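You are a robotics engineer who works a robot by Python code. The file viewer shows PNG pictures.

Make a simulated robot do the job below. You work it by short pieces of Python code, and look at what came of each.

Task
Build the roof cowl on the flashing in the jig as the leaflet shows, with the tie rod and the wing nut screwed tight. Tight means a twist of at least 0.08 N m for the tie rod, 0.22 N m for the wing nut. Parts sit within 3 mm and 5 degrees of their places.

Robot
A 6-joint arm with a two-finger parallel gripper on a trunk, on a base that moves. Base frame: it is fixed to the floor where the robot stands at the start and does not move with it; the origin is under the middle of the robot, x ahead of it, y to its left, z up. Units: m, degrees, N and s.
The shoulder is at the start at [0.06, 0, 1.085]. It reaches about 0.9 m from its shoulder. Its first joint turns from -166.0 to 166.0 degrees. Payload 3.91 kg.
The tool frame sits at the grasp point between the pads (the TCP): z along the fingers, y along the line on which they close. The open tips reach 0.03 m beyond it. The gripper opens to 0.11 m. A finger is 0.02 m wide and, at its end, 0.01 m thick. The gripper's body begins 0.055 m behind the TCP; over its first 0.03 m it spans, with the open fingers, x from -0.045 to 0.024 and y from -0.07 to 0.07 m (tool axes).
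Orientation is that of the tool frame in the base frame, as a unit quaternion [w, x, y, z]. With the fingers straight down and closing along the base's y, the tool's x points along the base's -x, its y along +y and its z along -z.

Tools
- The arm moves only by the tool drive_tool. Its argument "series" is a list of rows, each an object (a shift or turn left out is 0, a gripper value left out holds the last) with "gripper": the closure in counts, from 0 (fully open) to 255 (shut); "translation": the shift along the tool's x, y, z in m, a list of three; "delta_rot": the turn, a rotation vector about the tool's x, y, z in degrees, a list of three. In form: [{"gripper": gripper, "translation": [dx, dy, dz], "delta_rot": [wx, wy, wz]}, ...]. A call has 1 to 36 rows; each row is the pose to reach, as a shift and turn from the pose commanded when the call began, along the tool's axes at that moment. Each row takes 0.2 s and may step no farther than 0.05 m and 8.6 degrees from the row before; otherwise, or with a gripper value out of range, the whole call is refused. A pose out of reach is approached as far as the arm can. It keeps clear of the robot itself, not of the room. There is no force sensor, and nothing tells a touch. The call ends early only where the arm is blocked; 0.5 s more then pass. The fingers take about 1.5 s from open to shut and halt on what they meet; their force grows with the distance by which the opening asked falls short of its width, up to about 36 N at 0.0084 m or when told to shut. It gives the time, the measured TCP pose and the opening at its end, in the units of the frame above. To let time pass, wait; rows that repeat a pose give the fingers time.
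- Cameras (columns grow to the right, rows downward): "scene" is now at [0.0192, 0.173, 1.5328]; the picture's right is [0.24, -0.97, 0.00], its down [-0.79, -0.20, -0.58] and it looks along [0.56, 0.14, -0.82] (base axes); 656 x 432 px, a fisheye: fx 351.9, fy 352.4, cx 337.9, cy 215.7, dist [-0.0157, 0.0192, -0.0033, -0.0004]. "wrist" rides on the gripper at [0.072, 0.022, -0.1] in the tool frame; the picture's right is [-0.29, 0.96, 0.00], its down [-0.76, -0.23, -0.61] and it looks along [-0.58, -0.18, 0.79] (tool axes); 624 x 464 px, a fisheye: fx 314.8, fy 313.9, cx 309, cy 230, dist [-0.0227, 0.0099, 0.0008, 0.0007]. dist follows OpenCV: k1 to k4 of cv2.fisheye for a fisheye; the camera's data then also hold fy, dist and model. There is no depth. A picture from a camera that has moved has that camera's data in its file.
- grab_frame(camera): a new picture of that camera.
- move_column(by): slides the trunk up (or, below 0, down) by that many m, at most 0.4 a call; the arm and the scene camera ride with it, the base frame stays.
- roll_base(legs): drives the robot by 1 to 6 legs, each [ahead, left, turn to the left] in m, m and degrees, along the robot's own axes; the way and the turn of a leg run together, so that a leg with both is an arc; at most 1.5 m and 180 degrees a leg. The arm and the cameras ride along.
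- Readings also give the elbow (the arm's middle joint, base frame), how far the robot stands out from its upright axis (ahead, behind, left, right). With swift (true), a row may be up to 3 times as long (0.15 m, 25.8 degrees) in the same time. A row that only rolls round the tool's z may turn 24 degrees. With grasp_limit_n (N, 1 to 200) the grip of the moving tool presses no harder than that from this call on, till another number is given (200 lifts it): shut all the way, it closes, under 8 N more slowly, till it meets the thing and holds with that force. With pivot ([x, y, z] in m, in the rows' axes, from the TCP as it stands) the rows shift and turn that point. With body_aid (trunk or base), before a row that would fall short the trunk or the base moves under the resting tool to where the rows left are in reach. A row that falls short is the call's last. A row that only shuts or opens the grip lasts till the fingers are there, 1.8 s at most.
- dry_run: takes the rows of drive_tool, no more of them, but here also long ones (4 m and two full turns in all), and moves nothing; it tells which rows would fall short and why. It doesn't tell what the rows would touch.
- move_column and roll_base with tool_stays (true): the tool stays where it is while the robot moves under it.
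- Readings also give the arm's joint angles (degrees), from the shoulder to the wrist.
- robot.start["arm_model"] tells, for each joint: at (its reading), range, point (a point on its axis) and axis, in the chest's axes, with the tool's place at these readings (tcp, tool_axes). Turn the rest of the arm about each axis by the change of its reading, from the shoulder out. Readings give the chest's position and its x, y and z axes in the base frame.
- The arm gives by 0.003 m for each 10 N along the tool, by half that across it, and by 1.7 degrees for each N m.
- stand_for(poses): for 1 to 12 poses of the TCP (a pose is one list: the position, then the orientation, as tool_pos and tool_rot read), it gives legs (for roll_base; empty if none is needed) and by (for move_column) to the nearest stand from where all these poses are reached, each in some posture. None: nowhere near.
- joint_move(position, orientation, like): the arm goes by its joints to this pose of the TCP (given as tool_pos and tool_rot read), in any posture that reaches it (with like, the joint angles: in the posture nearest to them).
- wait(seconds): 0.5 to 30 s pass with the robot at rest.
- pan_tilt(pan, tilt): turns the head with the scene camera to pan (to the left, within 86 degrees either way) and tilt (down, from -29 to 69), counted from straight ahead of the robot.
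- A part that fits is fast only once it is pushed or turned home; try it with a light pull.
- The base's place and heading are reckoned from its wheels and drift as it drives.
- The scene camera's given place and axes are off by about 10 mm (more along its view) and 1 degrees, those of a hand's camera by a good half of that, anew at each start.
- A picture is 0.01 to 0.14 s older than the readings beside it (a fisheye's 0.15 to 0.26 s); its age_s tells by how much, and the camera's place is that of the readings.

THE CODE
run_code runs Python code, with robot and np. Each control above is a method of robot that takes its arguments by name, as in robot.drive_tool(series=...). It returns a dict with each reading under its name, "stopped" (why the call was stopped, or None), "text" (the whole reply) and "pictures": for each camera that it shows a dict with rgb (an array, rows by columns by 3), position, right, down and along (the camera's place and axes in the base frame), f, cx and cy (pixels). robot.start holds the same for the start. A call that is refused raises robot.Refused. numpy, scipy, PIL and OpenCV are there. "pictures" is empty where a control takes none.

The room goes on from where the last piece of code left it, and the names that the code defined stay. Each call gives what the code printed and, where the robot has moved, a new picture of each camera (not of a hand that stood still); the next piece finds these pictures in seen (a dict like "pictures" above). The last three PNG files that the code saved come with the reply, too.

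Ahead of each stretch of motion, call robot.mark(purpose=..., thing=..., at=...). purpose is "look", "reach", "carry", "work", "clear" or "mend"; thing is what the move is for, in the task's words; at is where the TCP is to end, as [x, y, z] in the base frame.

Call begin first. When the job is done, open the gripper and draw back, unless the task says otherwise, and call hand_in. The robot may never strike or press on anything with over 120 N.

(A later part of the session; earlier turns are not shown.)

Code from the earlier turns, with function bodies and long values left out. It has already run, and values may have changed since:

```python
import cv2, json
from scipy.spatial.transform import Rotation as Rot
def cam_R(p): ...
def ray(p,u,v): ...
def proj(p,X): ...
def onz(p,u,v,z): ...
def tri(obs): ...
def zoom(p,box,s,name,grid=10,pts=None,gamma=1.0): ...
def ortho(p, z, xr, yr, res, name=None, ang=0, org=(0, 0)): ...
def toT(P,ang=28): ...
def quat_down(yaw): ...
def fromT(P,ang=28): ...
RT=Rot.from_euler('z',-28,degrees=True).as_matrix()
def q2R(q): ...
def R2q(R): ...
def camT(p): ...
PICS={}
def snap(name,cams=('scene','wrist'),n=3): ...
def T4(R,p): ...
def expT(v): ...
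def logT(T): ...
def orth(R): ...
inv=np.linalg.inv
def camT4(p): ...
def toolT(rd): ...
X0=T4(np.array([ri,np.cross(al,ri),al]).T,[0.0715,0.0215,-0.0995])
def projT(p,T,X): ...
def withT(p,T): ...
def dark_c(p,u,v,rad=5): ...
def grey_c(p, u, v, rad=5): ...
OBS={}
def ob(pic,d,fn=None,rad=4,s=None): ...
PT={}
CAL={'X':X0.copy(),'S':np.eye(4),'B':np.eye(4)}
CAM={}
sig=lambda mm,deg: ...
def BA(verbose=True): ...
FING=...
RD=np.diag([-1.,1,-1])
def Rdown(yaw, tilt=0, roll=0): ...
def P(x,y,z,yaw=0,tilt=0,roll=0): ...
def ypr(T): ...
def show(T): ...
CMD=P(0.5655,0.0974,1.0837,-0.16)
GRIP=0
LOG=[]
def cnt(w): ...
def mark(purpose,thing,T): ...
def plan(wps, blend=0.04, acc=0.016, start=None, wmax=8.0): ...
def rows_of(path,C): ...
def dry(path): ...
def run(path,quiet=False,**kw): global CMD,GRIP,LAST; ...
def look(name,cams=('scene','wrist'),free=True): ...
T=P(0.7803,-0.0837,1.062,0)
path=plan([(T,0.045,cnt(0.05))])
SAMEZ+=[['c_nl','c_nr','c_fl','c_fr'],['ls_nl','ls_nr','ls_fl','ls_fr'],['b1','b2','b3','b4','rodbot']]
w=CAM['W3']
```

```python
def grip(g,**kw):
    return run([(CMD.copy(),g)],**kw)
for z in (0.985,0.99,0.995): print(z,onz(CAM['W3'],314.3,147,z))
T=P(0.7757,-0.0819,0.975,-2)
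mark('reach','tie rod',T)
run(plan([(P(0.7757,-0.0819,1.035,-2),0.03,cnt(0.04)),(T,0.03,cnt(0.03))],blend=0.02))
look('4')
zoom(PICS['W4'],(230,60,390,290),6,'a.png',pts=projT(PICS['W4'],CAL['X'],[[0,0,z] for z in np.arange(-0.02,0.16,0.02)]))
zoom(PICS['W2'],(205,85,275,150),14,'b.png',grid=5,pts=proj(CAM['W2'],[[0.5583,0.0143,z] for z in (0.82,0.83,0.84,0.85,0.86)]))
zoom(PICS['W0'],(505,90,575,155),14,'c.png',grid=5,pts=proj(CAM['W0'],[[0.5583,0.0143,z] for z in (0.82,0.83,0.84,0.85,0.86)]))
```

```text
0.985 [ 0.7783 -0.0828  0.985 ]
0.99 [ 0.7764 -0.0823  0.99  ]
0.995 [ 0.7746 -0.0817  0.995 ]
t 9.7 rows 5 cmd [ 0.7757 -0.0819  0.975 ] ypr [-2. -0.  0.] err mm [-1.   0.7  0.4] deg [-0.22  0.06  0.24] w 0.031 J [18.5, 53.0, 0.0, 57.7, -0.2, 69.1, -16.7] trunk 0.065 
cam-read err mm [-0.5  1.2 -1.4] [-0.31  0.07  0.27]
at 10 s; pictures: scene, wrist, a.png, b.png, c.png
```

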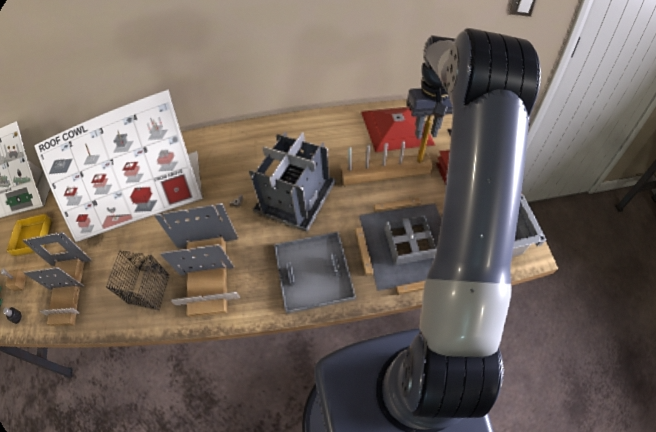

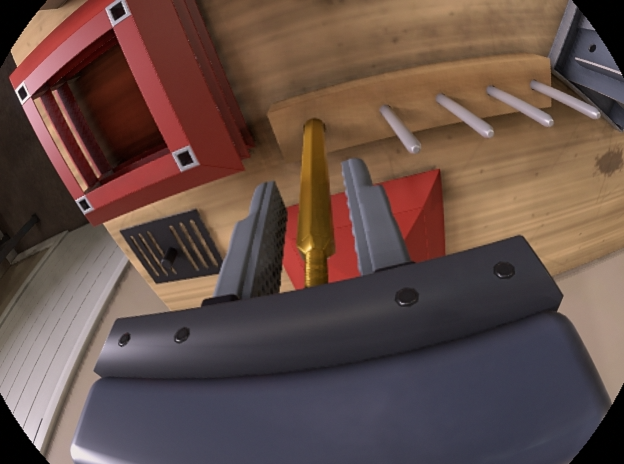

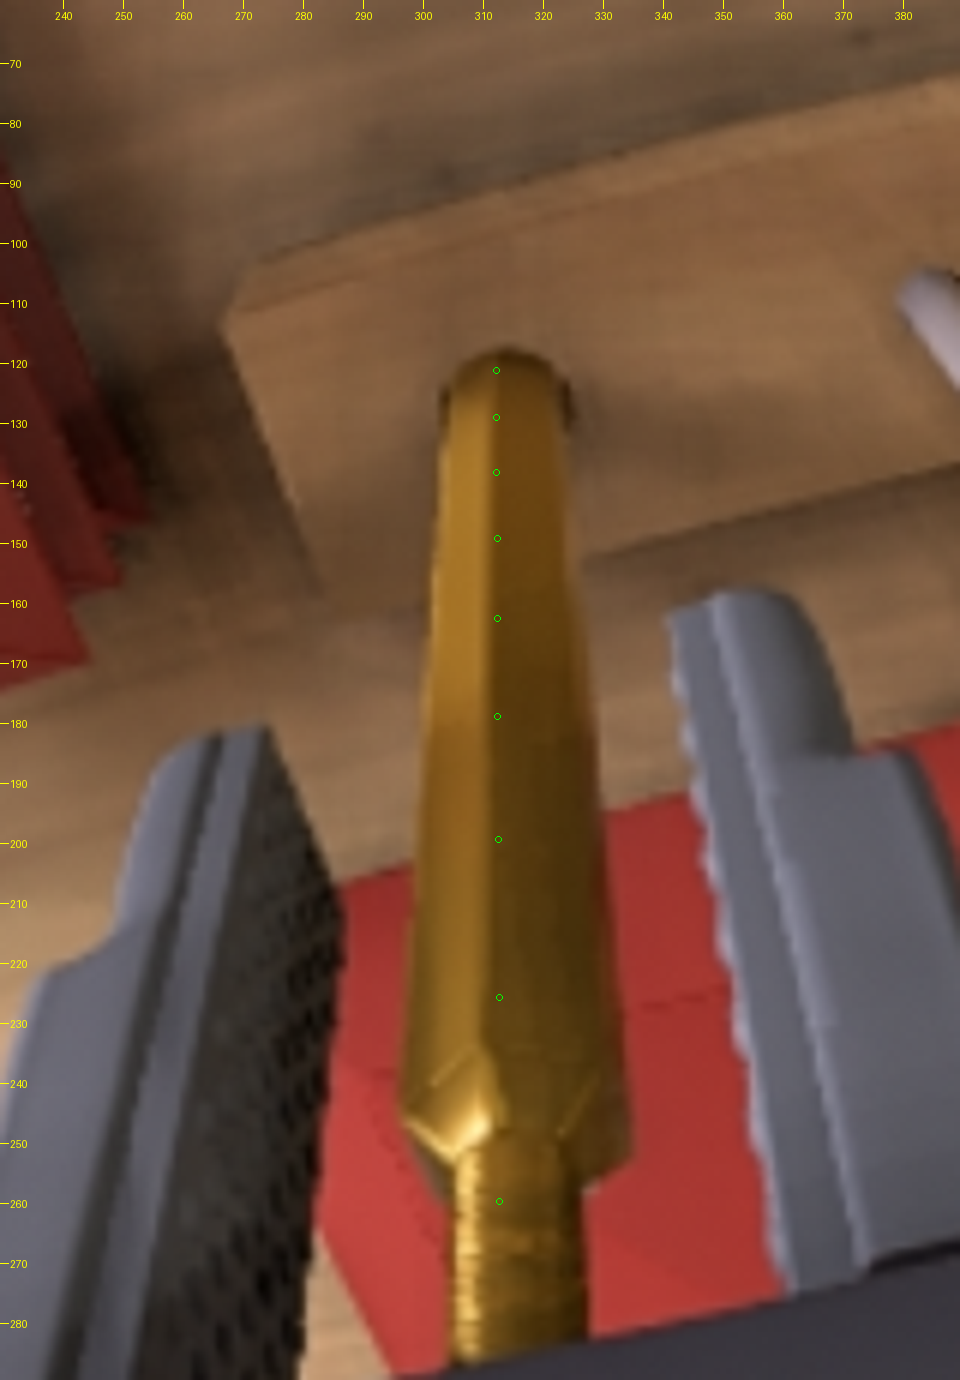

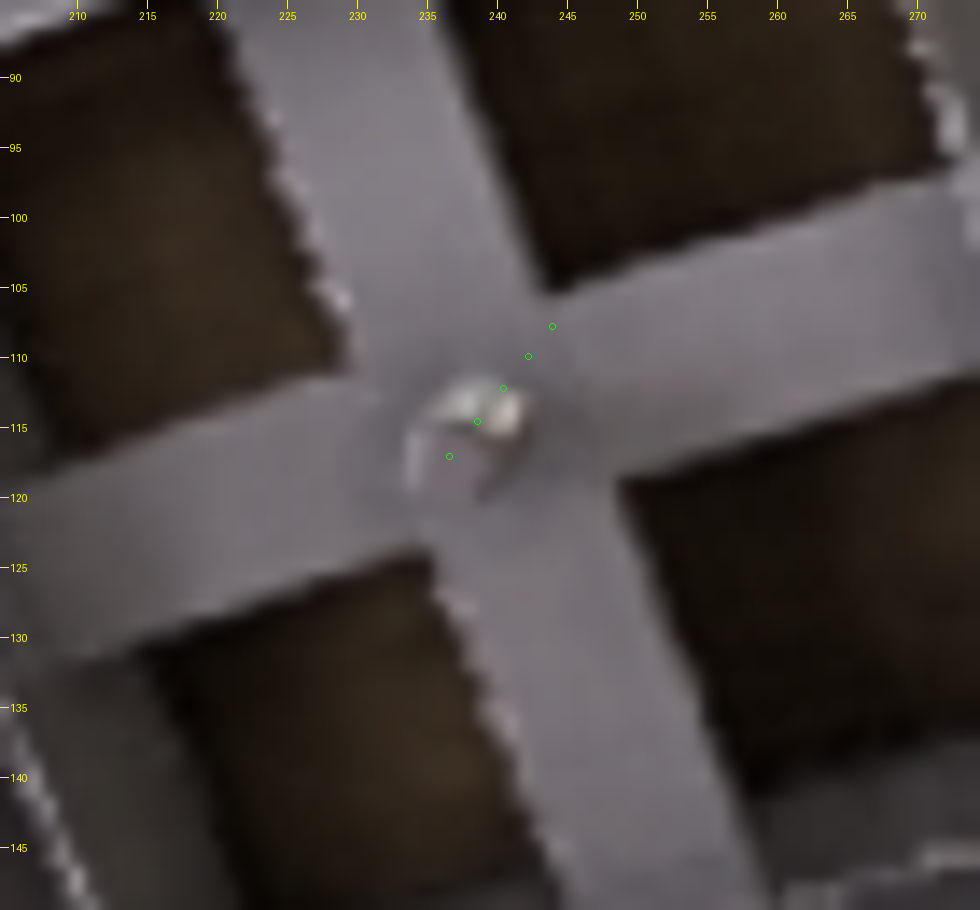

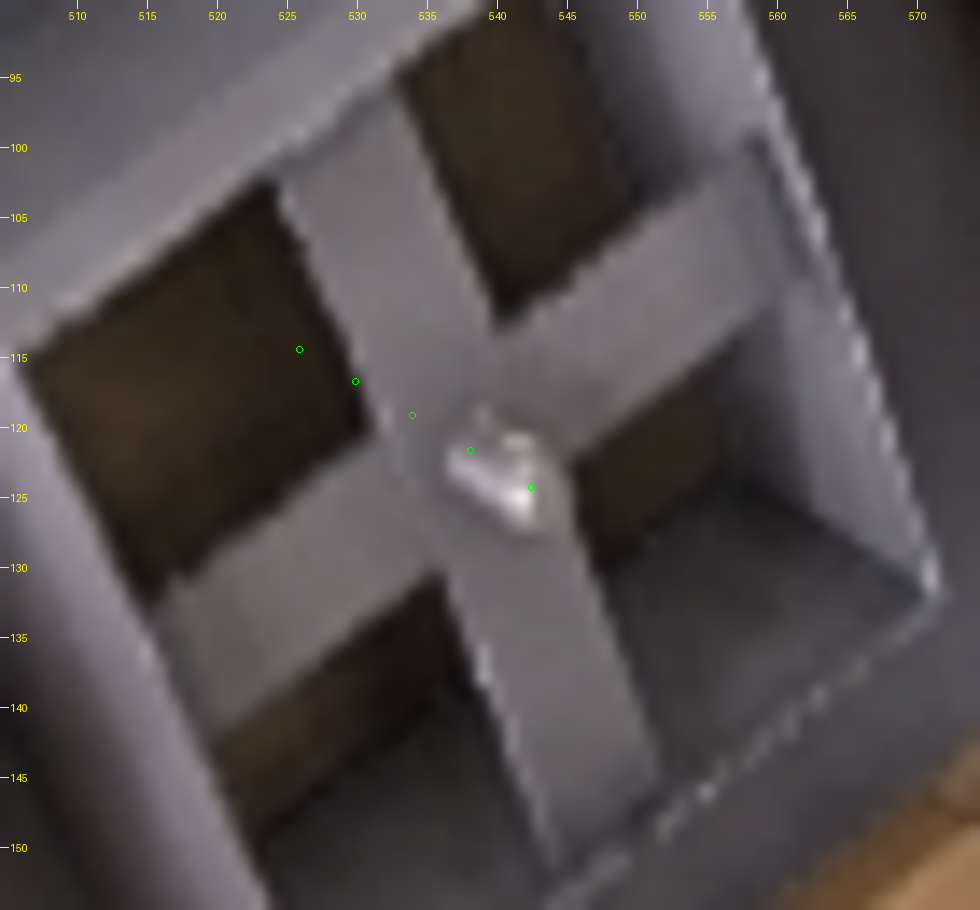

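```python
def auto(pic,keys,fn,size,maxd=3.5):
    w=CAM[pic]; out={}
    for k in keys:
        if k not in PT: continue
        u,v=proj(w,PT[k])[0]; rad=size/np.linalg.norm(PT[k]-w['position'])*w['f']; rad=int(np.clip(round(rad),3,16))
        H,Wd=w['rgb'].shape[:2]
        if not(rad+2<u<Wd-rad-3 and rad+2<v<H-rad-3): continue
        try: u2,v2=fn(w,u,v,rad)
        except Exception: continue
        if np.hypot(u2-u,v2-v)<maxd: OBS.setdefault(k,{})[pic]=(u2,v2,0.3); out[k]=(round(float(u2-u),1),round(float(v2-v),1))
    print(pic,out)
auto('W4',['l_nl','l_nr','l_fl','l_fr'],dark_c,0.0075)
w=CAM['W4']
zoom(w,(360,60,615,200),6,'a.png',pts=proj(w,[PT[k] for k in ('p1','p2','p3','p4','b1','b2','b3','b4','c_nl')]))
zoom(w,(0,0,270,240),5,'b.png',gamma=0.7,pts=proj(w,[PT[k] for k in ('l_nl','l_nr','l_fl','l_fr','ls_fl','ls_nr')]))
```

```text
W4 {'l_nr': (-0.3, 0.6), 'l_fr': (-1.0, 0.7)}
at 10 s; pictures: a.png, b.png
```

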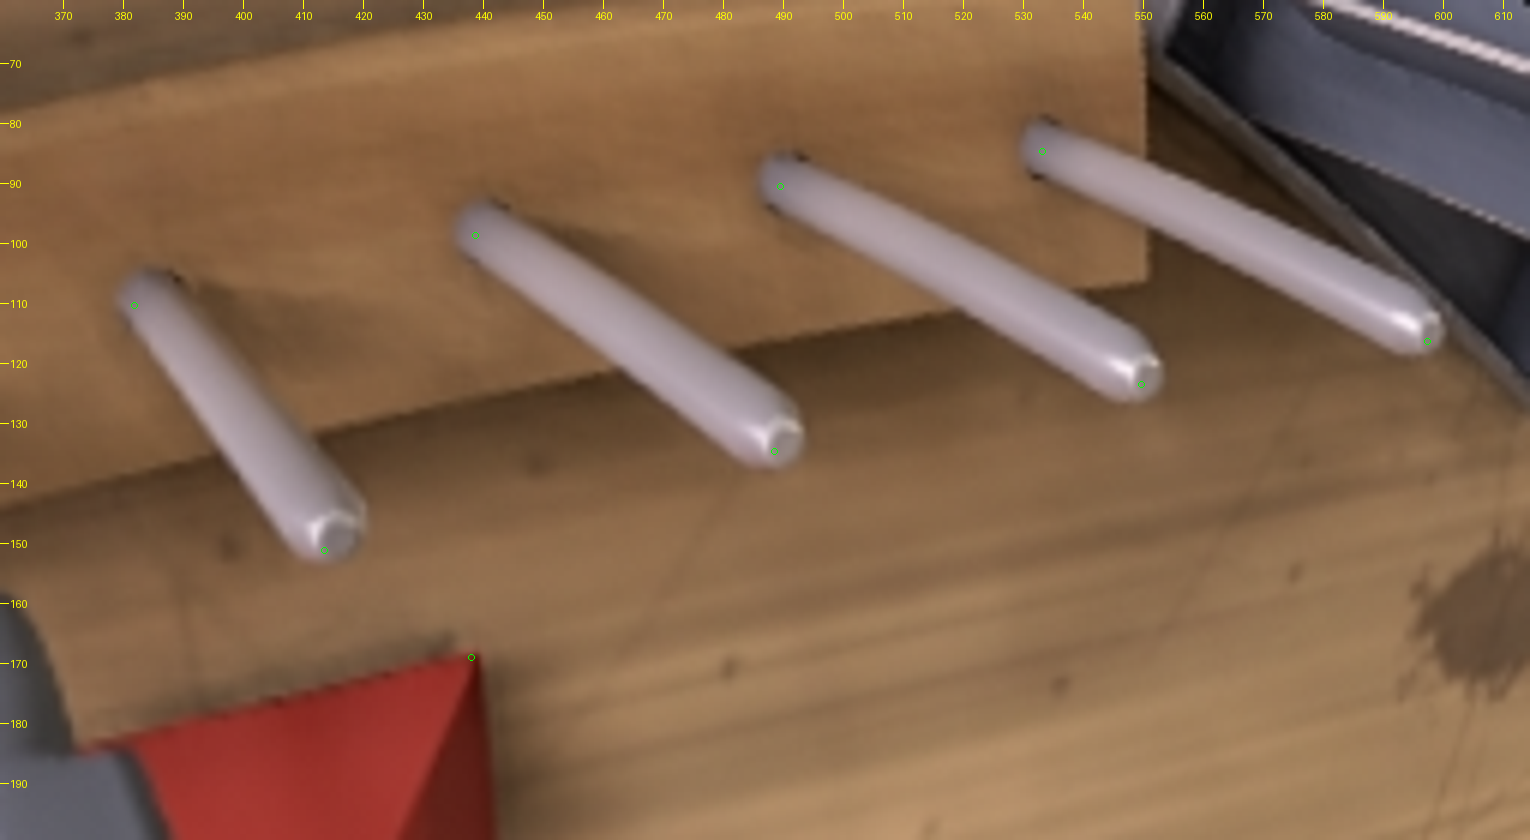

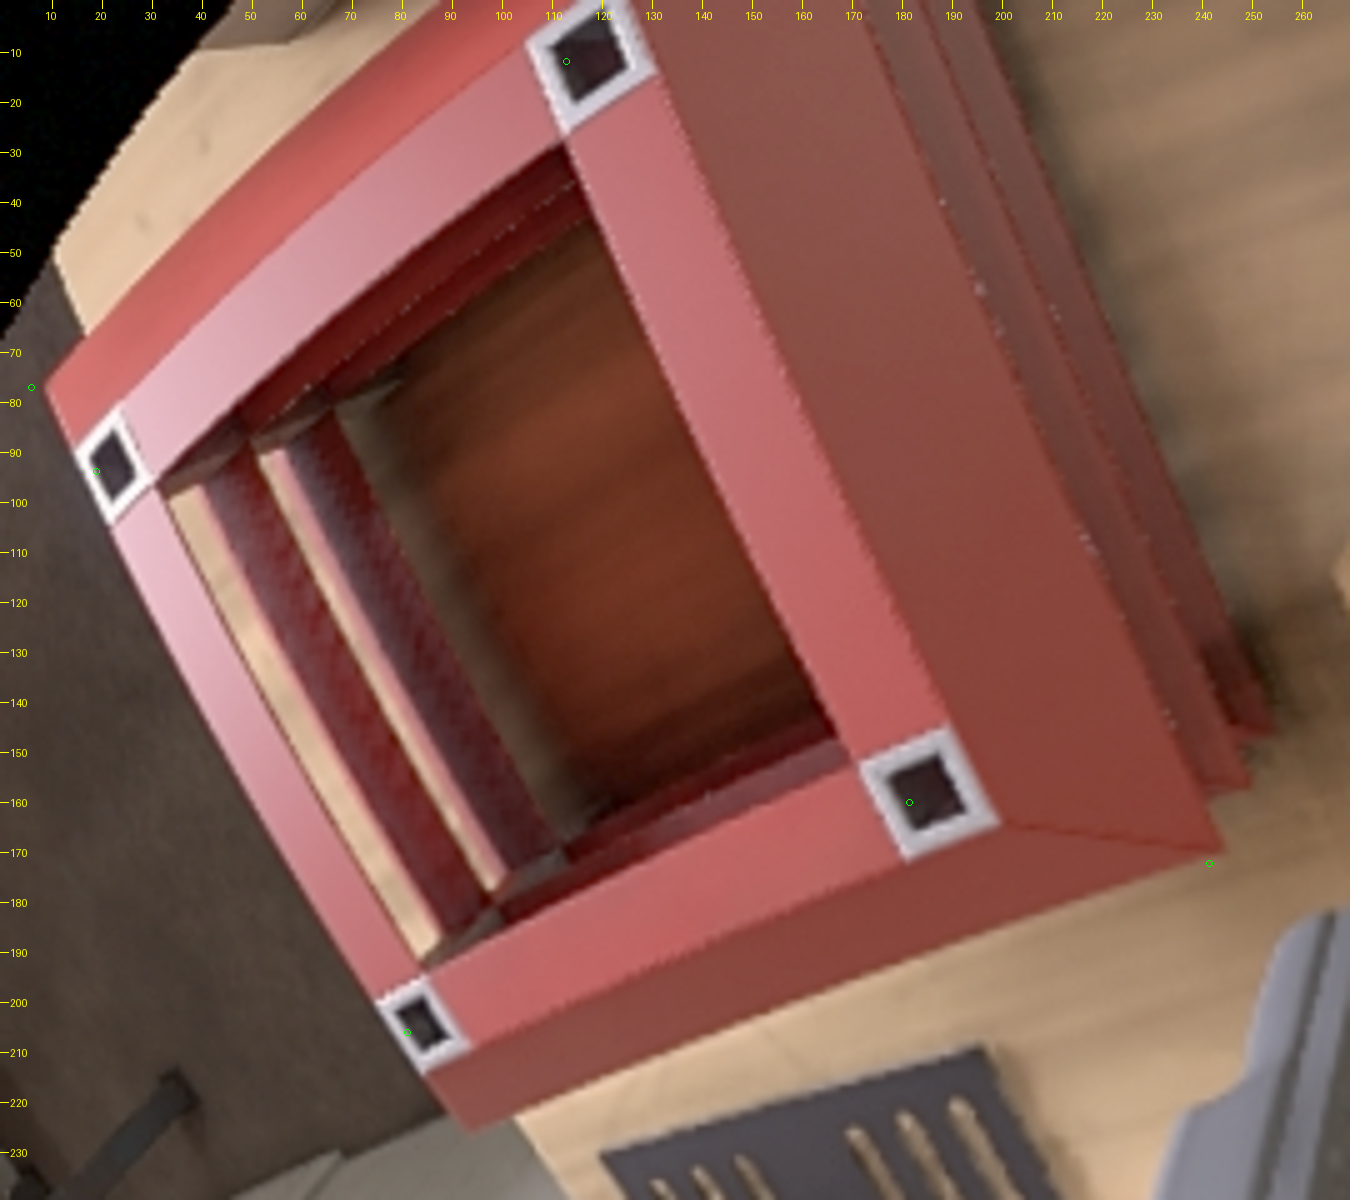

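```python
from scipy import ndimage as ndi
def hole_c(p,u,v,rad=8):
    R=int(rad*1.6)+3; s=5
    g=cv2.getRectSubPix(p['rgb'][...,1].astype(np.float32),(2*R+1,2*R+1),(float(round(u)),float(round(v))))
    g=cv2.resize(g,None,fx=s,fy=s,interpolation=cv2.INTER_CUBIC)
    Y,X=np.mgrid[:g.shape[0],:g.shape[1]]; X=(X+0.5)/s-0.5-R+round(u); Y=(Y+0.5)/s-0.5-R+round(v)
    d=np.hypot(X-u,Y-v); gs=ndi.gaussian_filter(g,s*0.8)+d*25/rad
    i=np.unravel_index(np.argmin(np.where(d<rad*0.7,gs,1e9)),g.shape)
    d=np.hypot(X-X[i],Y-Y[i]); lo=g[i]; hi=np.percentile(g[d<rad*1.2],85)
    lab,_=ndi.label(g<lo+0.45*(hi-lo)); m=lab==lab[i]
    if m.sum()>(2.2*rad*s)**2*0.6 or m[0].any() or m[-1].any() or m[:,0].any() or m[:,-1].any(): raise ValueError
    return (round(float(X[m].mean()),2),round(float(Y[m].mean()),2))
def auto(pic,keys,fn,size,maxd=5):
    w=CAM[pic]; out={}
    for k in keys:
        if k not in PT: continue
        u,v=proj(w,PT[k])[0]; rad=size/np.linalg.norm(PT[k]-w['position'])*w['f']; rad=int(np.clip(round(rad),3,20))
        H,Wd=w['rgb'].shape[:2]
        if not(rad*0.7<u<Wd-rad*0.7 and rad*0.7<v<H-rad*0.7): continue
        try: u2,v2=fn(w,u,v,rad)
        except Exception: continue
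        if np.hypot(u2-u,v2-v)<maxd: OBS.setdefault(k,{})[pic]=(u2,v2,0.3); out[k]=(round(float(u2-u),1),round(float(v2-v),1))
    print(pic,out)
for k in ('l_nr','l_fr'): OBS[k].pop('W4')
LH=['l_nl','l_nr','l_fl','l_fr'];TH=['t_nl','t_nr','t_fl','t_fr']
auto('W4',LH,hole_c,0.0075); auto('W3',['l_nr','l_fl','l_fr','t_fr','caph'],hole_c,0.0075); auto('W2',TH+['l_nl','l_nr','l_fr'],hole_c,0.0075); auto('W0',['t_nl','t_nr'],hole_c,0.0075)
ob('W4',dict(p4=(415.3,149),p3=(490,133),p2=(550.5,122),p1=(597.8,114.5),b4=(384.3,109.3),b3=(440.3,98),b2=(490.8,89.8),b1=(533.7,84),c_nl=(439.3,167.8),rodbot=(314,127.3),ls_fl=(244.3,169.7),ls_nr=(8.3,77.3),ls_fr=(93.7,226)))
# dark spots in the bench top as plane landmarks
def spot_c(p,u,v,rad=4):
    g=p['rgb'].astype(np.float32).mean(2); g=np.log(g+5)
    d=ndi.gaussian_filter(g,max(rad*0.3,0.9))-ndi.gaussian_filter(g,rad*1.0)
    iu,iv=int(round(u)),int(round(v)); sub=d[iv-3:iv+4,iu-3:iu+4]; j=np.unravel_index(sub.argmin(),sub.shape); iv+=j[0]-3; iu+=j[1]-3
    if d[iv,iu]>-0.02: raise ValueError
    du=0.5*(d[iv,iu-1]-d[iv,iu+1])/(d[iv,iu-1]+d[iv,iu+1]-2*d[iv,iu]); dv=0.5*(d[iv-1,iu]-d[iv+1,iu])/(d[iv-1,iu]+d[iv+1,iu]-2*d[iv,iu])
    if max(abs(du),abs(dv))>0.8: raise ValueError
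    return (round(float(iu+du),2),round(float(iv+dv),2))
SP=[]
def addspots(pic,uvs):
    for uv in uvs:
        try: c=spot_c(CAM[pic],*uv,4)
        except ValueError: print('no spot',uv); continue
        k='k%d'%len(SP); SP.append(k); OBS[k]={pic:(c[0],c[1],0.3)}; PT[k]=onz(CAM[pic],*c,0.818)
addspots('W3',[(379.7,120.5),(454.5,110.7),(450,140),(500.3,145),(536.3,131),(360,53),(88.7,10),(75.5,22.3)])
SAMEZ.append(SP)
auto('W4',SP,spot_c,0.003,4); auto('W2',['k5'],spot_c,0.003,3)
BA(False)
for k in ['rodtop','rodbot','p1','p2','p3','p4','b1','b4','c_nl','c_nr','caph','ls_fl','l_fl','f_fl','t_nl']+SP: print(k,PT[k])
for c in('W2','W3','W4'): print(c,show(CAM[c]['toolBA']),'cmd',show(PICS[c]['cmd']))
```

```text
W4 {'l_nl': (4.5, -1.0), 'l_nr': (3.3, -1.2), 'l_fl': (3.4, -2.0), 'l_fr': (2.8, -1.8)}
W3 {'l_nr': (-0.0, 0.1), 'l_fl': (-0.1, 0.1), 'l_fr': (-0.2, 0.1), 't_fr': (0.4, -0.0), 'caph': (0.1, 0.0)}
W2 {'t_nl': (-0.1, -0.0), 't_nr': (0.1, -0.0), 't_fl': (-0.0, 0.1), 't_fr': (0.2, -0.1), 'l_nl': (0.1, -0.1), 'l_nr': (-0.2, -0.0), 'l_fr': (-0.2, -0.0)}
W0 {'t_nl': (0.0, 0.2), 't_nr': (0.1, -0.1)}
W4 {'k0': (0.8, -1.6), 'k1': (-0.7, 1.1), 'k2': (0.3, -1.8), 'k3': (-0.0, -1.8), 'k4': (-0.5, -1.4), 'k5': (1.3, -1.4), 'k6': (3.1, -0.3), 'k7': (2.7, -0.9)}
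W2 {'k5': (0.5, -0.5)}
cost 187.7 dof 325
X pos [ 0.0695  0.0206 -0.1001] d(mm,deg) [-0.2869  2.1291  0.8234] [ 0.6135 -0.3951 -0.1565] sd [0.5112 0.5521 1.3533] [0.1278 0.1211 0.1298]
S [-11.025  -10.9278   8.3674] [-0.296   0.3266  1.5754] B [ 0.0009 -0.0011 -0.0006]
S0 rms 0.34 [ 0.1 -0.4 -0.2] [ 0.01 -0.02 -0.07] []
S1 rms 0.43 [-0.   0.2 -0. ] [-0.03 -0.03  0.13] []
S2 rms 0.37 [-0.  -0.2  0.3] [ 0.01  0.03 -0.01] []
S3 rms 0.27 [-0.2  0.3  0. ] [ 0.01  0.03 -0.  ] []
W0 rms 0.28 [-0.1  0.1  0.9] [ 0.09 -0.05  0.05] []
W2 rms 0.24 [ 0.  -0.2  0.1] [-0.06  0.14 -0.08] []
W3 rms 0.31 [-0.9 -0.1  0.8] [-0.05 -0.04 -0.15] [('k1', [-0.5, 1.4])]
W4 rms 0.23 [-0.1 -0.8 -1. ] [ 0.07 -0.02  0.04] []
rodtop [ 0.7774 -0.0818  1.0111]
rodbot [ 0.7757 -0.0817  0.85  ]
p1 [0.7816 0.1083 0.9276]
p2 [0.7803 0.0633 0.9275]
p3 [0.7792 0.0183 0.9275]
p4 [ 0.7782 -0.0268  0.9275]
b1 [0.781  0.1081 0.8501]
b4 [ 0.7771 -0.0275  0.8501]
c_nl [0.8568 0.0172 0.8178]
c_nr [ 0.8533 -0.1673  0.8178]
caph [ 0.9512 -0.0774  0.8534]
ls_fl [ 0.7847 -0.1394  0.8674]
l_fl [ 0.7536 -0.1684  0.8864]
f_fl [0.6599 0.1117 0.8177]
t_nl [ 0.4579 -0.1561  0.9052]
k0 [ 0.8308 -0.019   0.8138]
k1 [0.8395 0.0738 0.8138]
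k2 [0.8751 0.0646 0.8138]
k3 [0.8964 0.1383 0.8138]
k4 [0.8852 0.2009 0.8138]
k5 [ 0.7489 -0.0217  0.8138]
k6 [ 0.5659 -0.299   0.8138]
k7 [ 0.5681 -0.3248  0.8138]
W2 [0.5645 0.0976 1.0832] ypr [-0.16 -0.05 -0.08] cmd [0.5655 0.0974 1.0837] ypr [-0.16 -0.    0.  ]
W3 [ 0.7814 -0.0838  1.0606] ypr [-0.09 -0.26 -0.22] cmd [ 0.7803 -0.0837  1.062 ] ypr [ 0. -0.  0.]
W4 [ 0.7748 -0.082   0.9764] ypr [-1.8  -0.03 -0.29] cmd [ 0.7757 -0.0819  0.975 ] ypr [-2. -0.  0.]
at 10 s; pictures: none, as the robot has not moved
```

```python
OBS.pop('k1'); SP.remove('k1'); PT.pop('k1')
T=P(0.7775,-0.0818,0.975,-2)
run([(T,cnt(0.022)),(T,255)]); 
r=grip(255) if LAST['grip_width']>0.015 else LAST
look('5',('wrist',))
zoom(PICS['W5'],(250,90,380,290),7,'a.png',pts=projT(PICS['W4'],CAL['X'],[[0,0,z] for z in np.arange(-0.02,0.16,0.02)]))
```

```text
t 10.3 rows 2 cmd [ 0.7775 -0.0818  0.975 ] ypr [-2. -0.  0.] err mm [-0.6  0.8  0.2] deg [-0.22  0.06  0.24] w 0.0145 J [18.4, 53.4, 0.0, 57.1, -0.2, 69.6, -16.7] trunk 0.065 
cam-read err mm [-0.9 -0.7  0.7] [-0.23 -0.02  0.23]
at 10 s; pictures: scene, wrist, a.png
```

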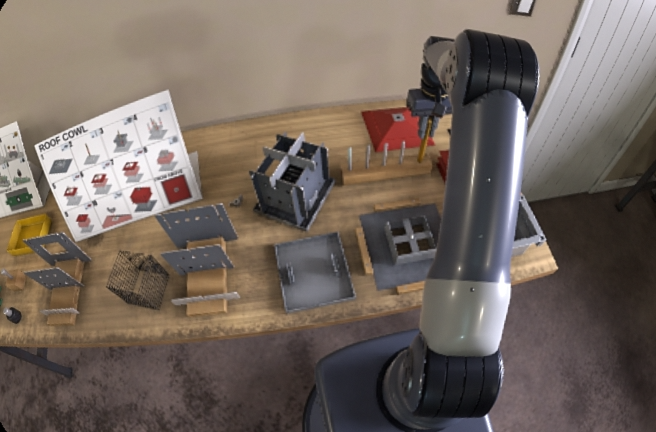

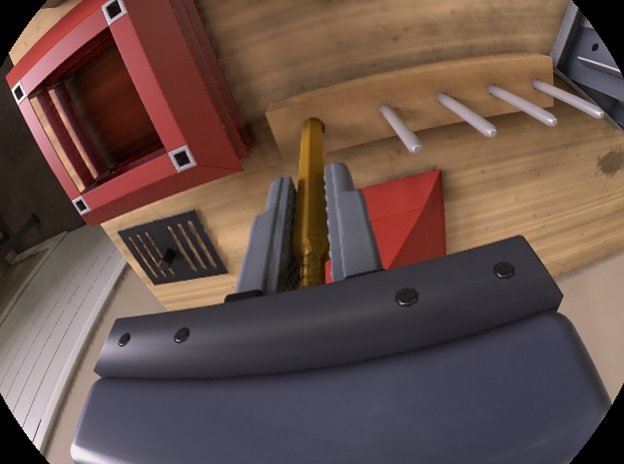

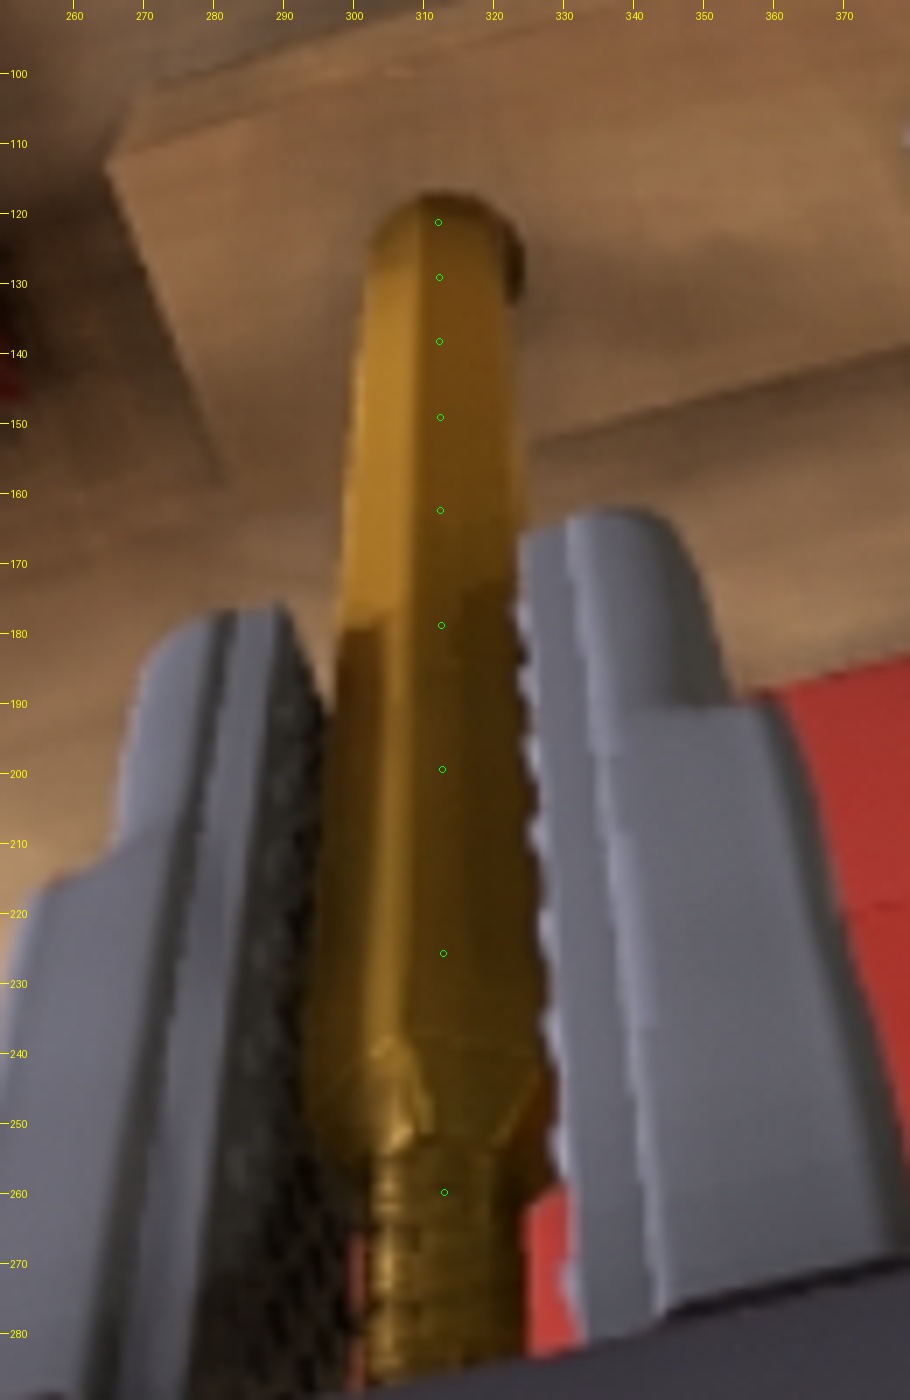

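```python
st=np.mean([PT[k] for k in ('f_nl','f_nr','f_fl','f_fr')],0); print(st,np.mean([PT[k] for k in ('u_nl','u_nr','u_fl','u_fr')],0),np.mean([PT['s'+k] for k in 'ABCDEFGH'],0))
T=P(0.5583,0.0147,1.034,146)
path=plan([(P(0.7775,-0.0818,1.05,-2),0.025),(P(0.58,0.005,1.05,135),0.045),(T,0.04)],blend=[0.025,0.03])
print(len(path),dry(path))
mark('carry','tie rod',T)
run(path); look('6')
zoom(PICS['W6'],(250,60,380,200),10,'a.png',pts=projT(PICS['W4'],CAL['X'],[[0,0,z] for z in np.arange(0.06,0.2,0.02)]))
zoom(PICS['S6'],(370,130,470,280),9,'b.png')
```

```text
[0.5578 0.0153 0.8177] [0.5583 0.0143 0.8535] [0.5581 0.0144 0.8279]
25 every row is in reach
t 16.3 rows 25 cmd [0.5583 0.0147 1.034 ] ypr [146.  -0.   0.] err mm [-1.1  0.4 -0.1] deg [-0.14  0.22  0.16] w 0.0144 J [15.0, 16.2, 0.0, 105.8, -0.1, 58.2, -161.2] trunk 0.065 
cam-read err mm [-1.2 -0.6 -0. ] [0.12 0.21 0.22]
at 16 s; pictures: scene, wrist, a.png, b.png
```

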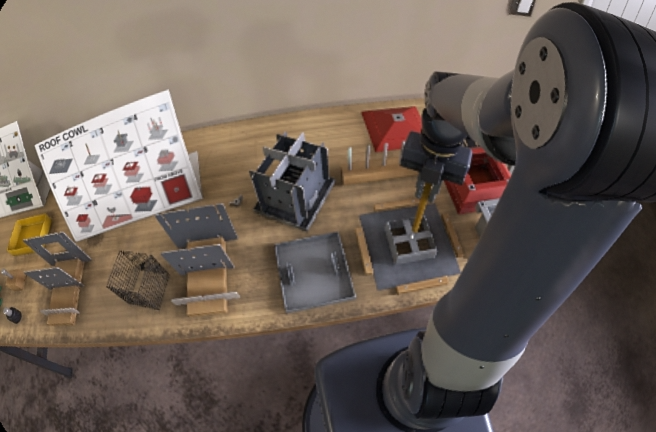

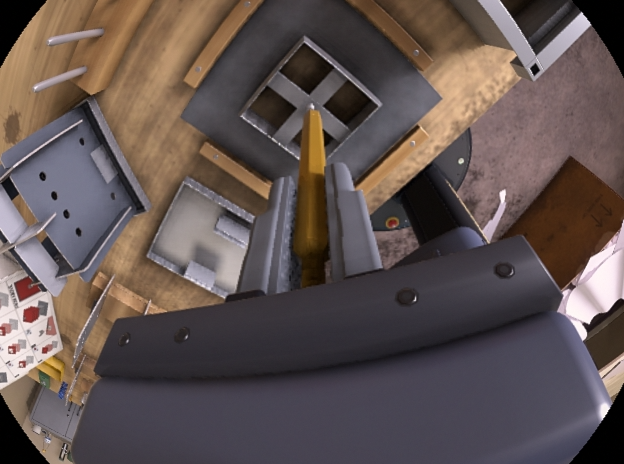

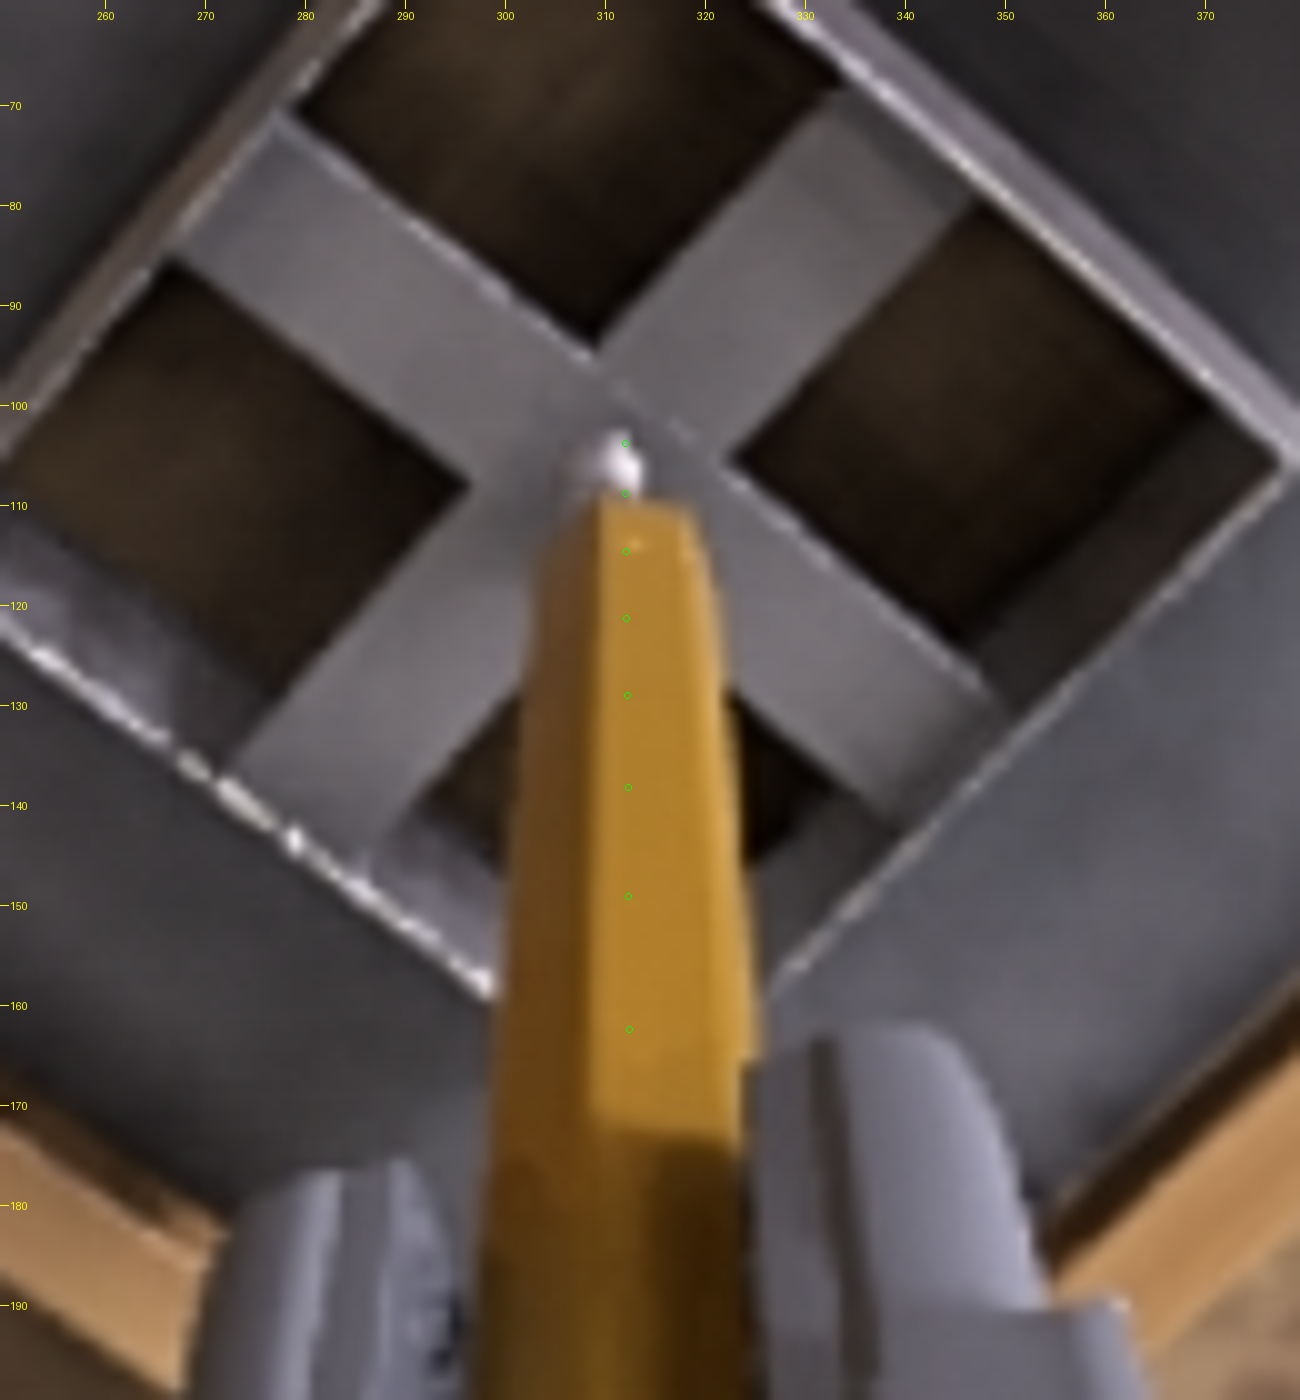

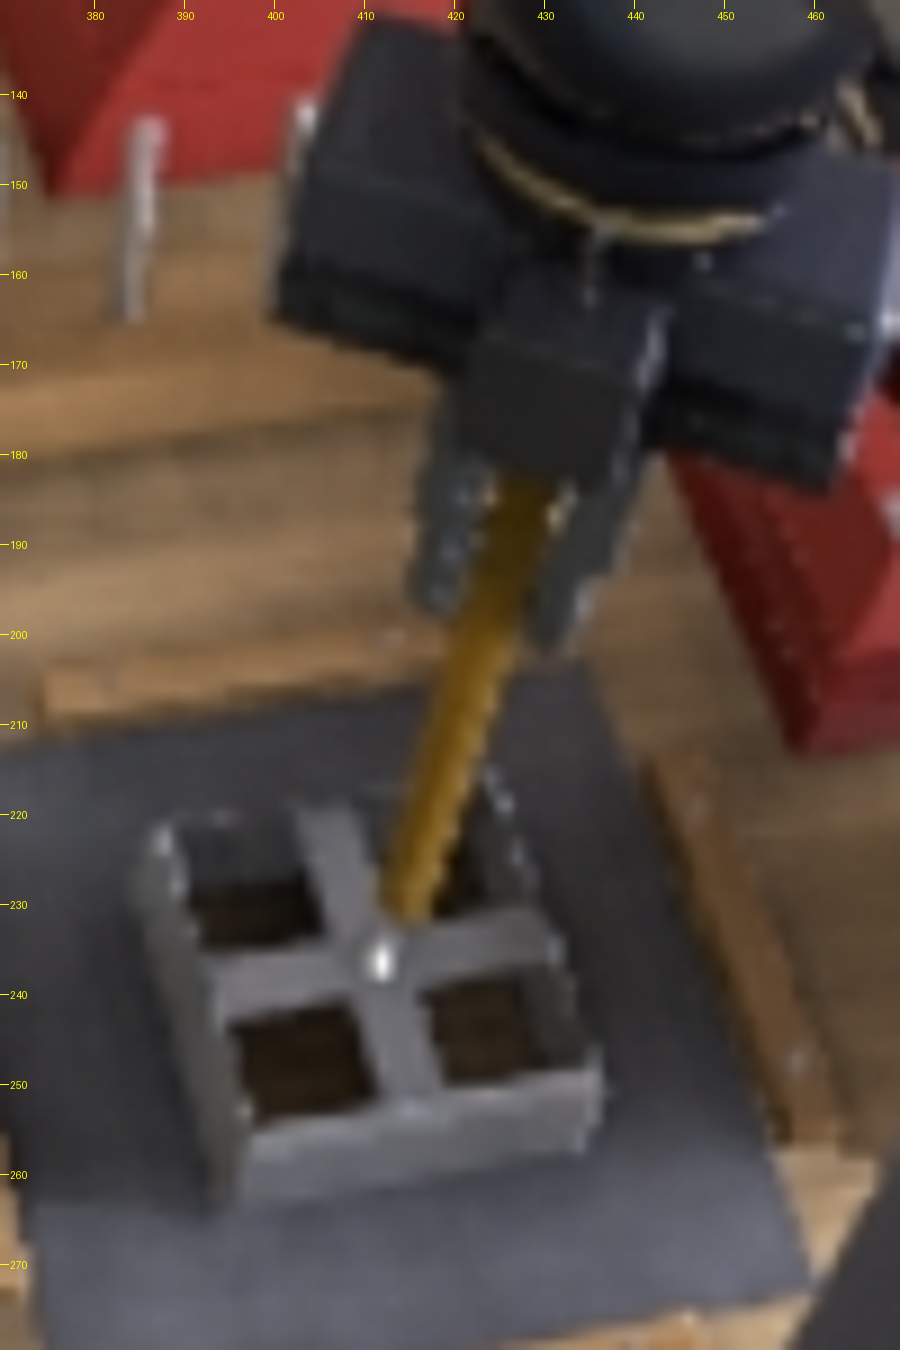

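```python
ob('W2',dict(x_nr=(229.7,111.0),x_nl=(243.3,105.5),x_fl=(248.5,118.8),x_fr=(235.3,123.7)))
ob('W0',dict(x_nr=(531,120.3),x_nl=(540,112.7),x_fl=(545.3,122.3),x_fr=(536,130.3)))
for k in ('x_nr','x_nl','x_fl','x_fr'):
    PT[k]=tri([(CAM[c],*OBS[k][c][:2]) for c in OBS[k]])[0]; print(k,PT[k],proj(CAM['W6'],PT[k]))
SAMEZ.append(['x_nr','x_nl','x_fl','x_fr'])
SC=['s'+k for k in 'ABCDEFGH']
auto('W6',SC,grey_c,0.005); auto('W6',['t_nl'],hole_c,0.0075)
w=CAM['W6']
ks=[k for k in PT if k[0] in 'fupxsb']
for k in ks: print(k,np.round(proj(w,PT[k])[0],1),end='; ')
zoom(w,(170,0,455,200),5,'a.png',pts=proj(w,[PT[k] for k in ks]))
zoom(w,(20,10,140,110),8,'b.png',pts=proj(w,[PT[k] for k in ks]))
```

```text
x_nr [0.5508 0.0061 0.8459] [[322.6943 103.7282]]
x_nl [0.5499 0.0236 0.8472] [[311.4638 118.2774]]
x_fl [0.5659 0.0241 0.8497] [[297.5372 109.3075]]
x_fr [0.5673 0.0065 0.8473] [[308.5055  93.5984]]
W6 {'sA': (-1.1, -0.1), 'sB': (-2.5, 3.8), 'sC': (4.7, 0.0), 'sD': (-0.7, 0.3), 'sE': (-1.0, 0.9), 'sG': (-1.3, 0.4)}
W6 {'t_nl': (-0.7, 1.8)}
sA [413.6 143.1]; sB [361.3 191. ]; sC [274.  196.5]; sD [216.2 156.1]; sE [199.1  67.8]; sF [248.    2.4]; sH [356.5  -5.8]; sG [417.2  51.6]; f_nr [443.2  98.6]; f_nl [318.7 214.7]; f_fl [180.7 116.5]; f_fr [299.1 -34.5]; p4 [ 98.9 -66.6]; p3 [ 70.  -12.5]; p2 [48.5 39.2]; u_nr [381.9 104.6]; u_fr [304.9  38.8]; u_fl [241.9 114.6]; u_nl [314.5 169.2]; p1 [33.7 86.4]; b4 [148.9 -50.4]; b3 [123. -10.]; b2 [101.4  29.9]; b1 [84.6 67.8]; x_nr [322.7 103.7]; x_nl [311.5 118.3]; x_fl [297.5 109.3]; x_fr [308.5  93.6];
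at 16 s; pictures: a.png, b.png
```

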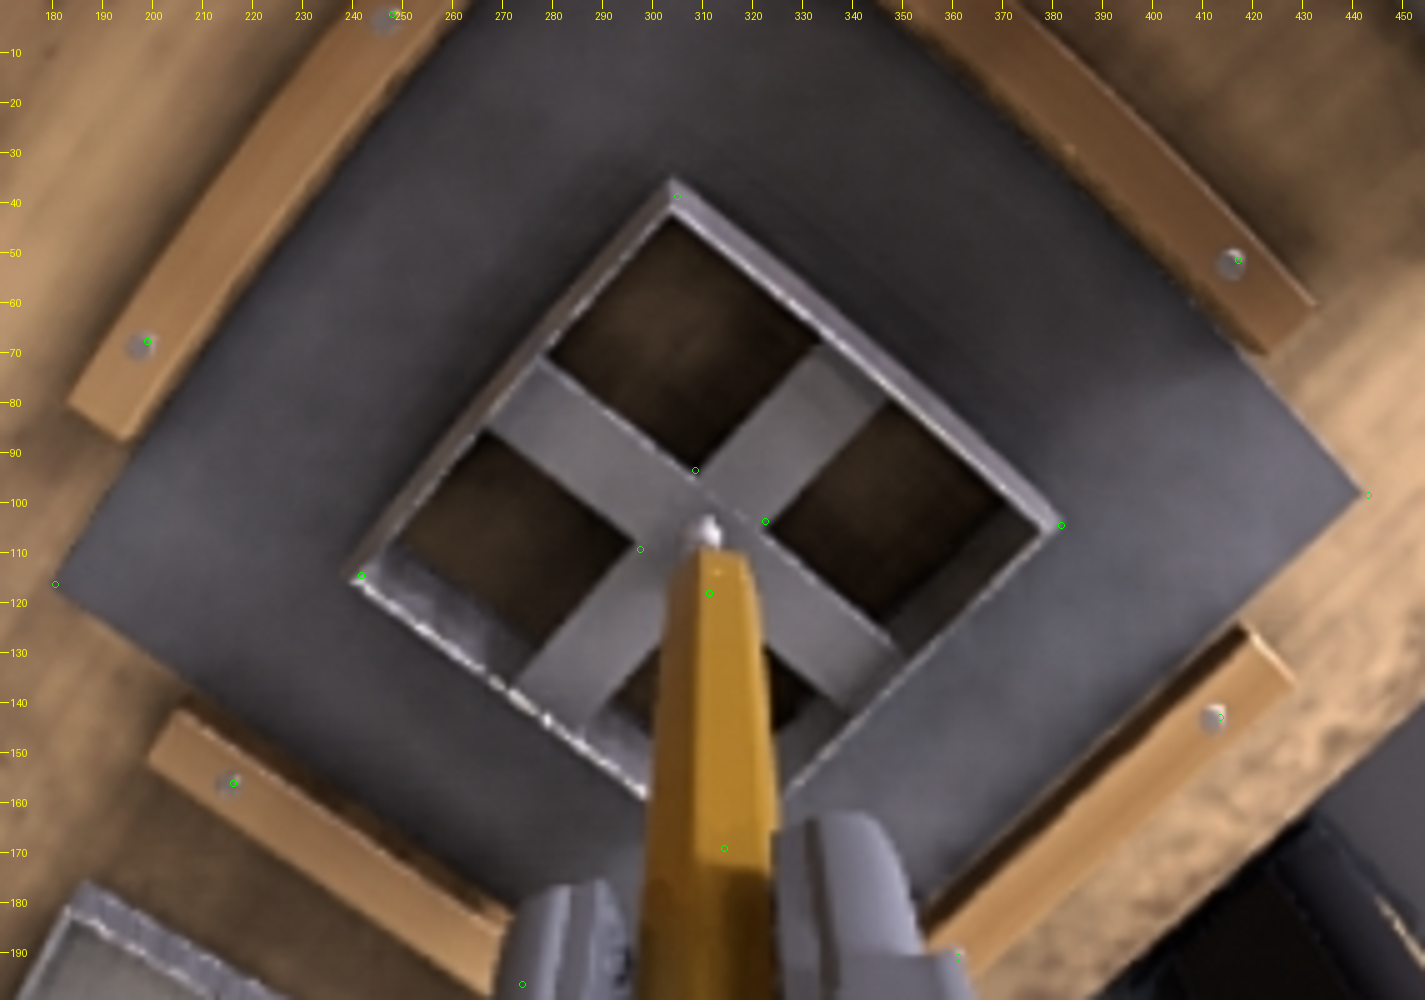

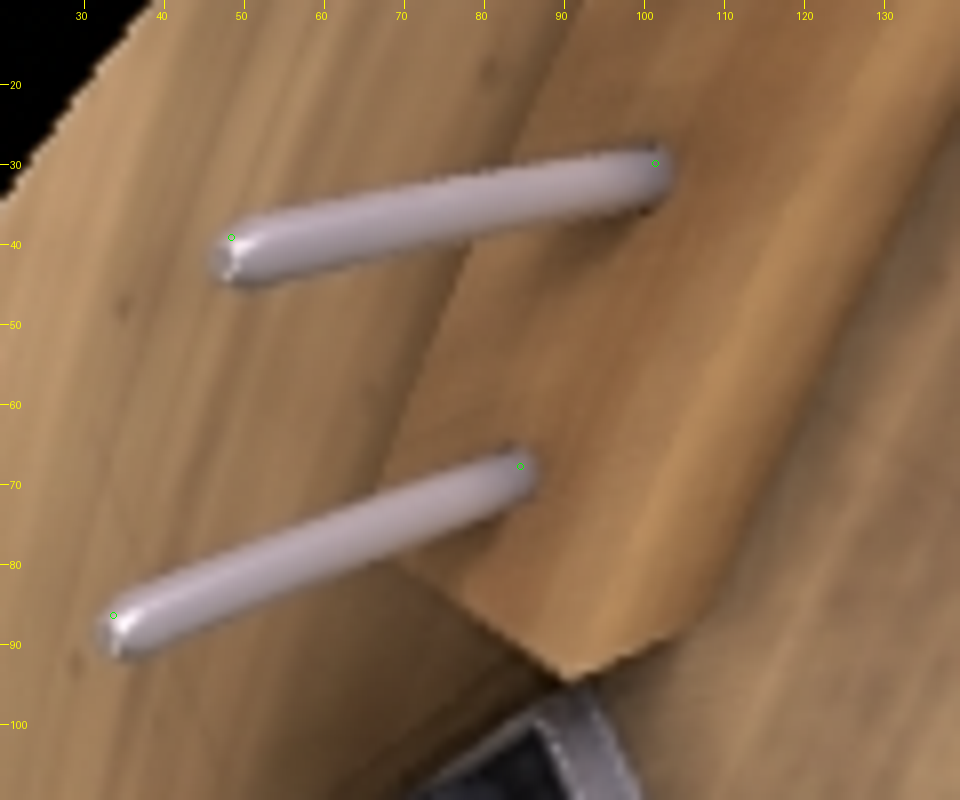

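```python
OBS['sB'].pop('W6');OBS['sC'].pop('W6')
ob('W6',dict(f_nr=(442,98),f_fl=(180.3,117),x_nr=(321.8,105.5),x_fr=(309,94.6),x_fl=(296.7,108),p2=(47.7,41.8),p1=(33.2,88.5),b2=(100.7,31.5),b1=(84,69)))
ob('W6',dict(sF=(246.3,3.3)))
for k in ('u_nl','u_nr','u_fl','u_fr'): 
    for c in OBS[k]: OBS[k][c]=OBS[k][c][:2]+(1.2,)
auto('W6',['k2','k3'],spot_c,0.003,4)
BA(False)
for c in('W2','W3','W4','W6'): print(c,show(CAM[c]['toolBA']),'cmd',show(PICS[c]['cmd']))
for g in (['f_nl','f_nr','f_fl','f_fr'],['x_nl','x_nr','x_fl','x_fr'],SC,SP): print(np.mean([PT[k] for k in g],0))
stud=np.mean([PT[k] for k in ['x_nl','x_nr','x_fl','x_fr']],0)
w=CAM['W6']; Tt=w['toolBA']
# rod silhouette
g=w['rgb'].astype(float); yel=g[...,0]-g[...,2]
for v in (116,120,125,150,155,160):
    row=yel[v,295:332]; th=row[12:24].min()*0.5; ins=np.where(row>th)[0]; a,b=ins[0],ins[-1]
    l=295+a-(row[a]-th)/(row[a]-row[a-1]); 
    th2=row[b-2]*0.5; b=np.where(row>th2)[0][-1]; rr_=295+b+(row[b]-th2)/(row[b]-row[b+1])
    zz=np.linspace(0.03,0.2,200); pa=projT(w,CAL['X'],np.c_[0*zz,0*zz,zz]); i=np.argmin(abs(pa[:,1]-v))
    print(v,round(l,2),round(rr_,2),round((l+rr_)/2,2),'axis',pa[i].round(2),zz[i].round(3))
print('stud px',proj(w,[stud,stud+[0,0,0.011]]),'stud in tool',inv(Tt)@np.r_[stud,1])
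s6=withT(PICS['S6'],camT4(CAM['S2']))
print(proj(s6,[stud,stud+[0,0,0.011]]+[(Tt@[0,0,z,1])[:3] for z in (0.15,0.155,0.16)]))
```

```text
W6 {'k3': (-0.8, 1.3)}
cost 180.6 dof 369
X pos [ 0.0703  0.0211 -0.1009] d(mm,deg) [-0.0502  1.81   -0.3197] [ 0.4825 -0.3963 -0.116 ] sd [0.4031 0.5022 0.8759] [0.0891 0.1069 0.1169]
S [-11.3596 -10.464    7.5626] [-0.2363  0.3211  1.5842] B [ 0.0007 -0.0008 -0.0007]
S0 rms 0.34 [ 0.1 -0.4 -0.1] [ 0.01 -0.02 -0.07] []
S1 rms 0.41 [ 0.   0.2 -0. ] [-0.02 -0.02  0.11] []
S2 rms 0.38 [-0.1 -0.2  0.3] [ 0.    0.03 -0.01] []
S3 rms 0.28 [-0.2  0.3 -0.1] [0.   0.02 0.01] []
W0 rms 0.35 [-0.1  0.1  1.2] [ 0.12 -0.04  0.04] []
W2 rms 0.24 [-0.  -0.1  0.3] [-0.07  0.16 -0.09] []
W3 rms 0.23 [-0.8  0.   0.6] [-0.07 -0.02 -0.17] []
W4 rms 0.20 [-0.2 -0.8 -1.2] [ 0.07 -0.03  0.04] []
W6 rms 0.21 [ 0.4  0.6 -0. ] [ 0.06 -0.1   0.03] []
W2 [0.5645 0.0978 1.083 ] ypr [-0.14 -0.07 -0.07] cmd [0.5655 0.0974 1.0837] ypr [-0.16 -0.    0.  ]
W3 [ 0.7813 -0.0837  1.0608] ypr [-0.06 -0.28 -0.21] cmd [ 0.7803 -0.0837  1.062 ] ypr [ 0. -0.  0.]
W4 [ 0.7748 -0.0819  0.9766] ypr [-1.8  -0.02 -0.3 ] cmd [ 0.7757 -0.0819  0.975 ] ypr [-2. -0.  0.]
W6 [0.5572 0.0143 1.034 ] ypr [146.13   0.2    0.17] cmd [0.5583 0.0147 1.034 ] ypr [146.  -0.   0.]
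[0.5579 0.0156 0.8177]
[0.5583 0.0153 0.8479]
[0.5582 0.0148 0.8282]
[ 0.7672 -0.0366  0.8148]
116 303.21 320.38 311.79 axis [311.78 115.87] 0.156
120 302.97 321.13 312.05 axis [311.8  119.87] 0.144
125 302.5 321.8 312.15 axis [311.82 124.89] 0.131
150 300.43 324.26 312.35 axis [311.94 150.25] 0.079
155 300.3 324.82 312.56 axis [311.96 155.12] 0.071
160 299.45 324.95 312.2 axis [311.97 159.77] 0.064
stud px [[309.3046 106.8869]
 [309.2808 109.8713]] stud in tool [ 0.0011 -0.002   0.1861  1.    ]
[[411.1631 236.5076]
 [411.9729 234.0319]
 [414.5842 228.7797]
 [414.197  229.9816]
 [413.8132 231.1705]]
at 16 s; pictures: none, as the robot has not moved
```

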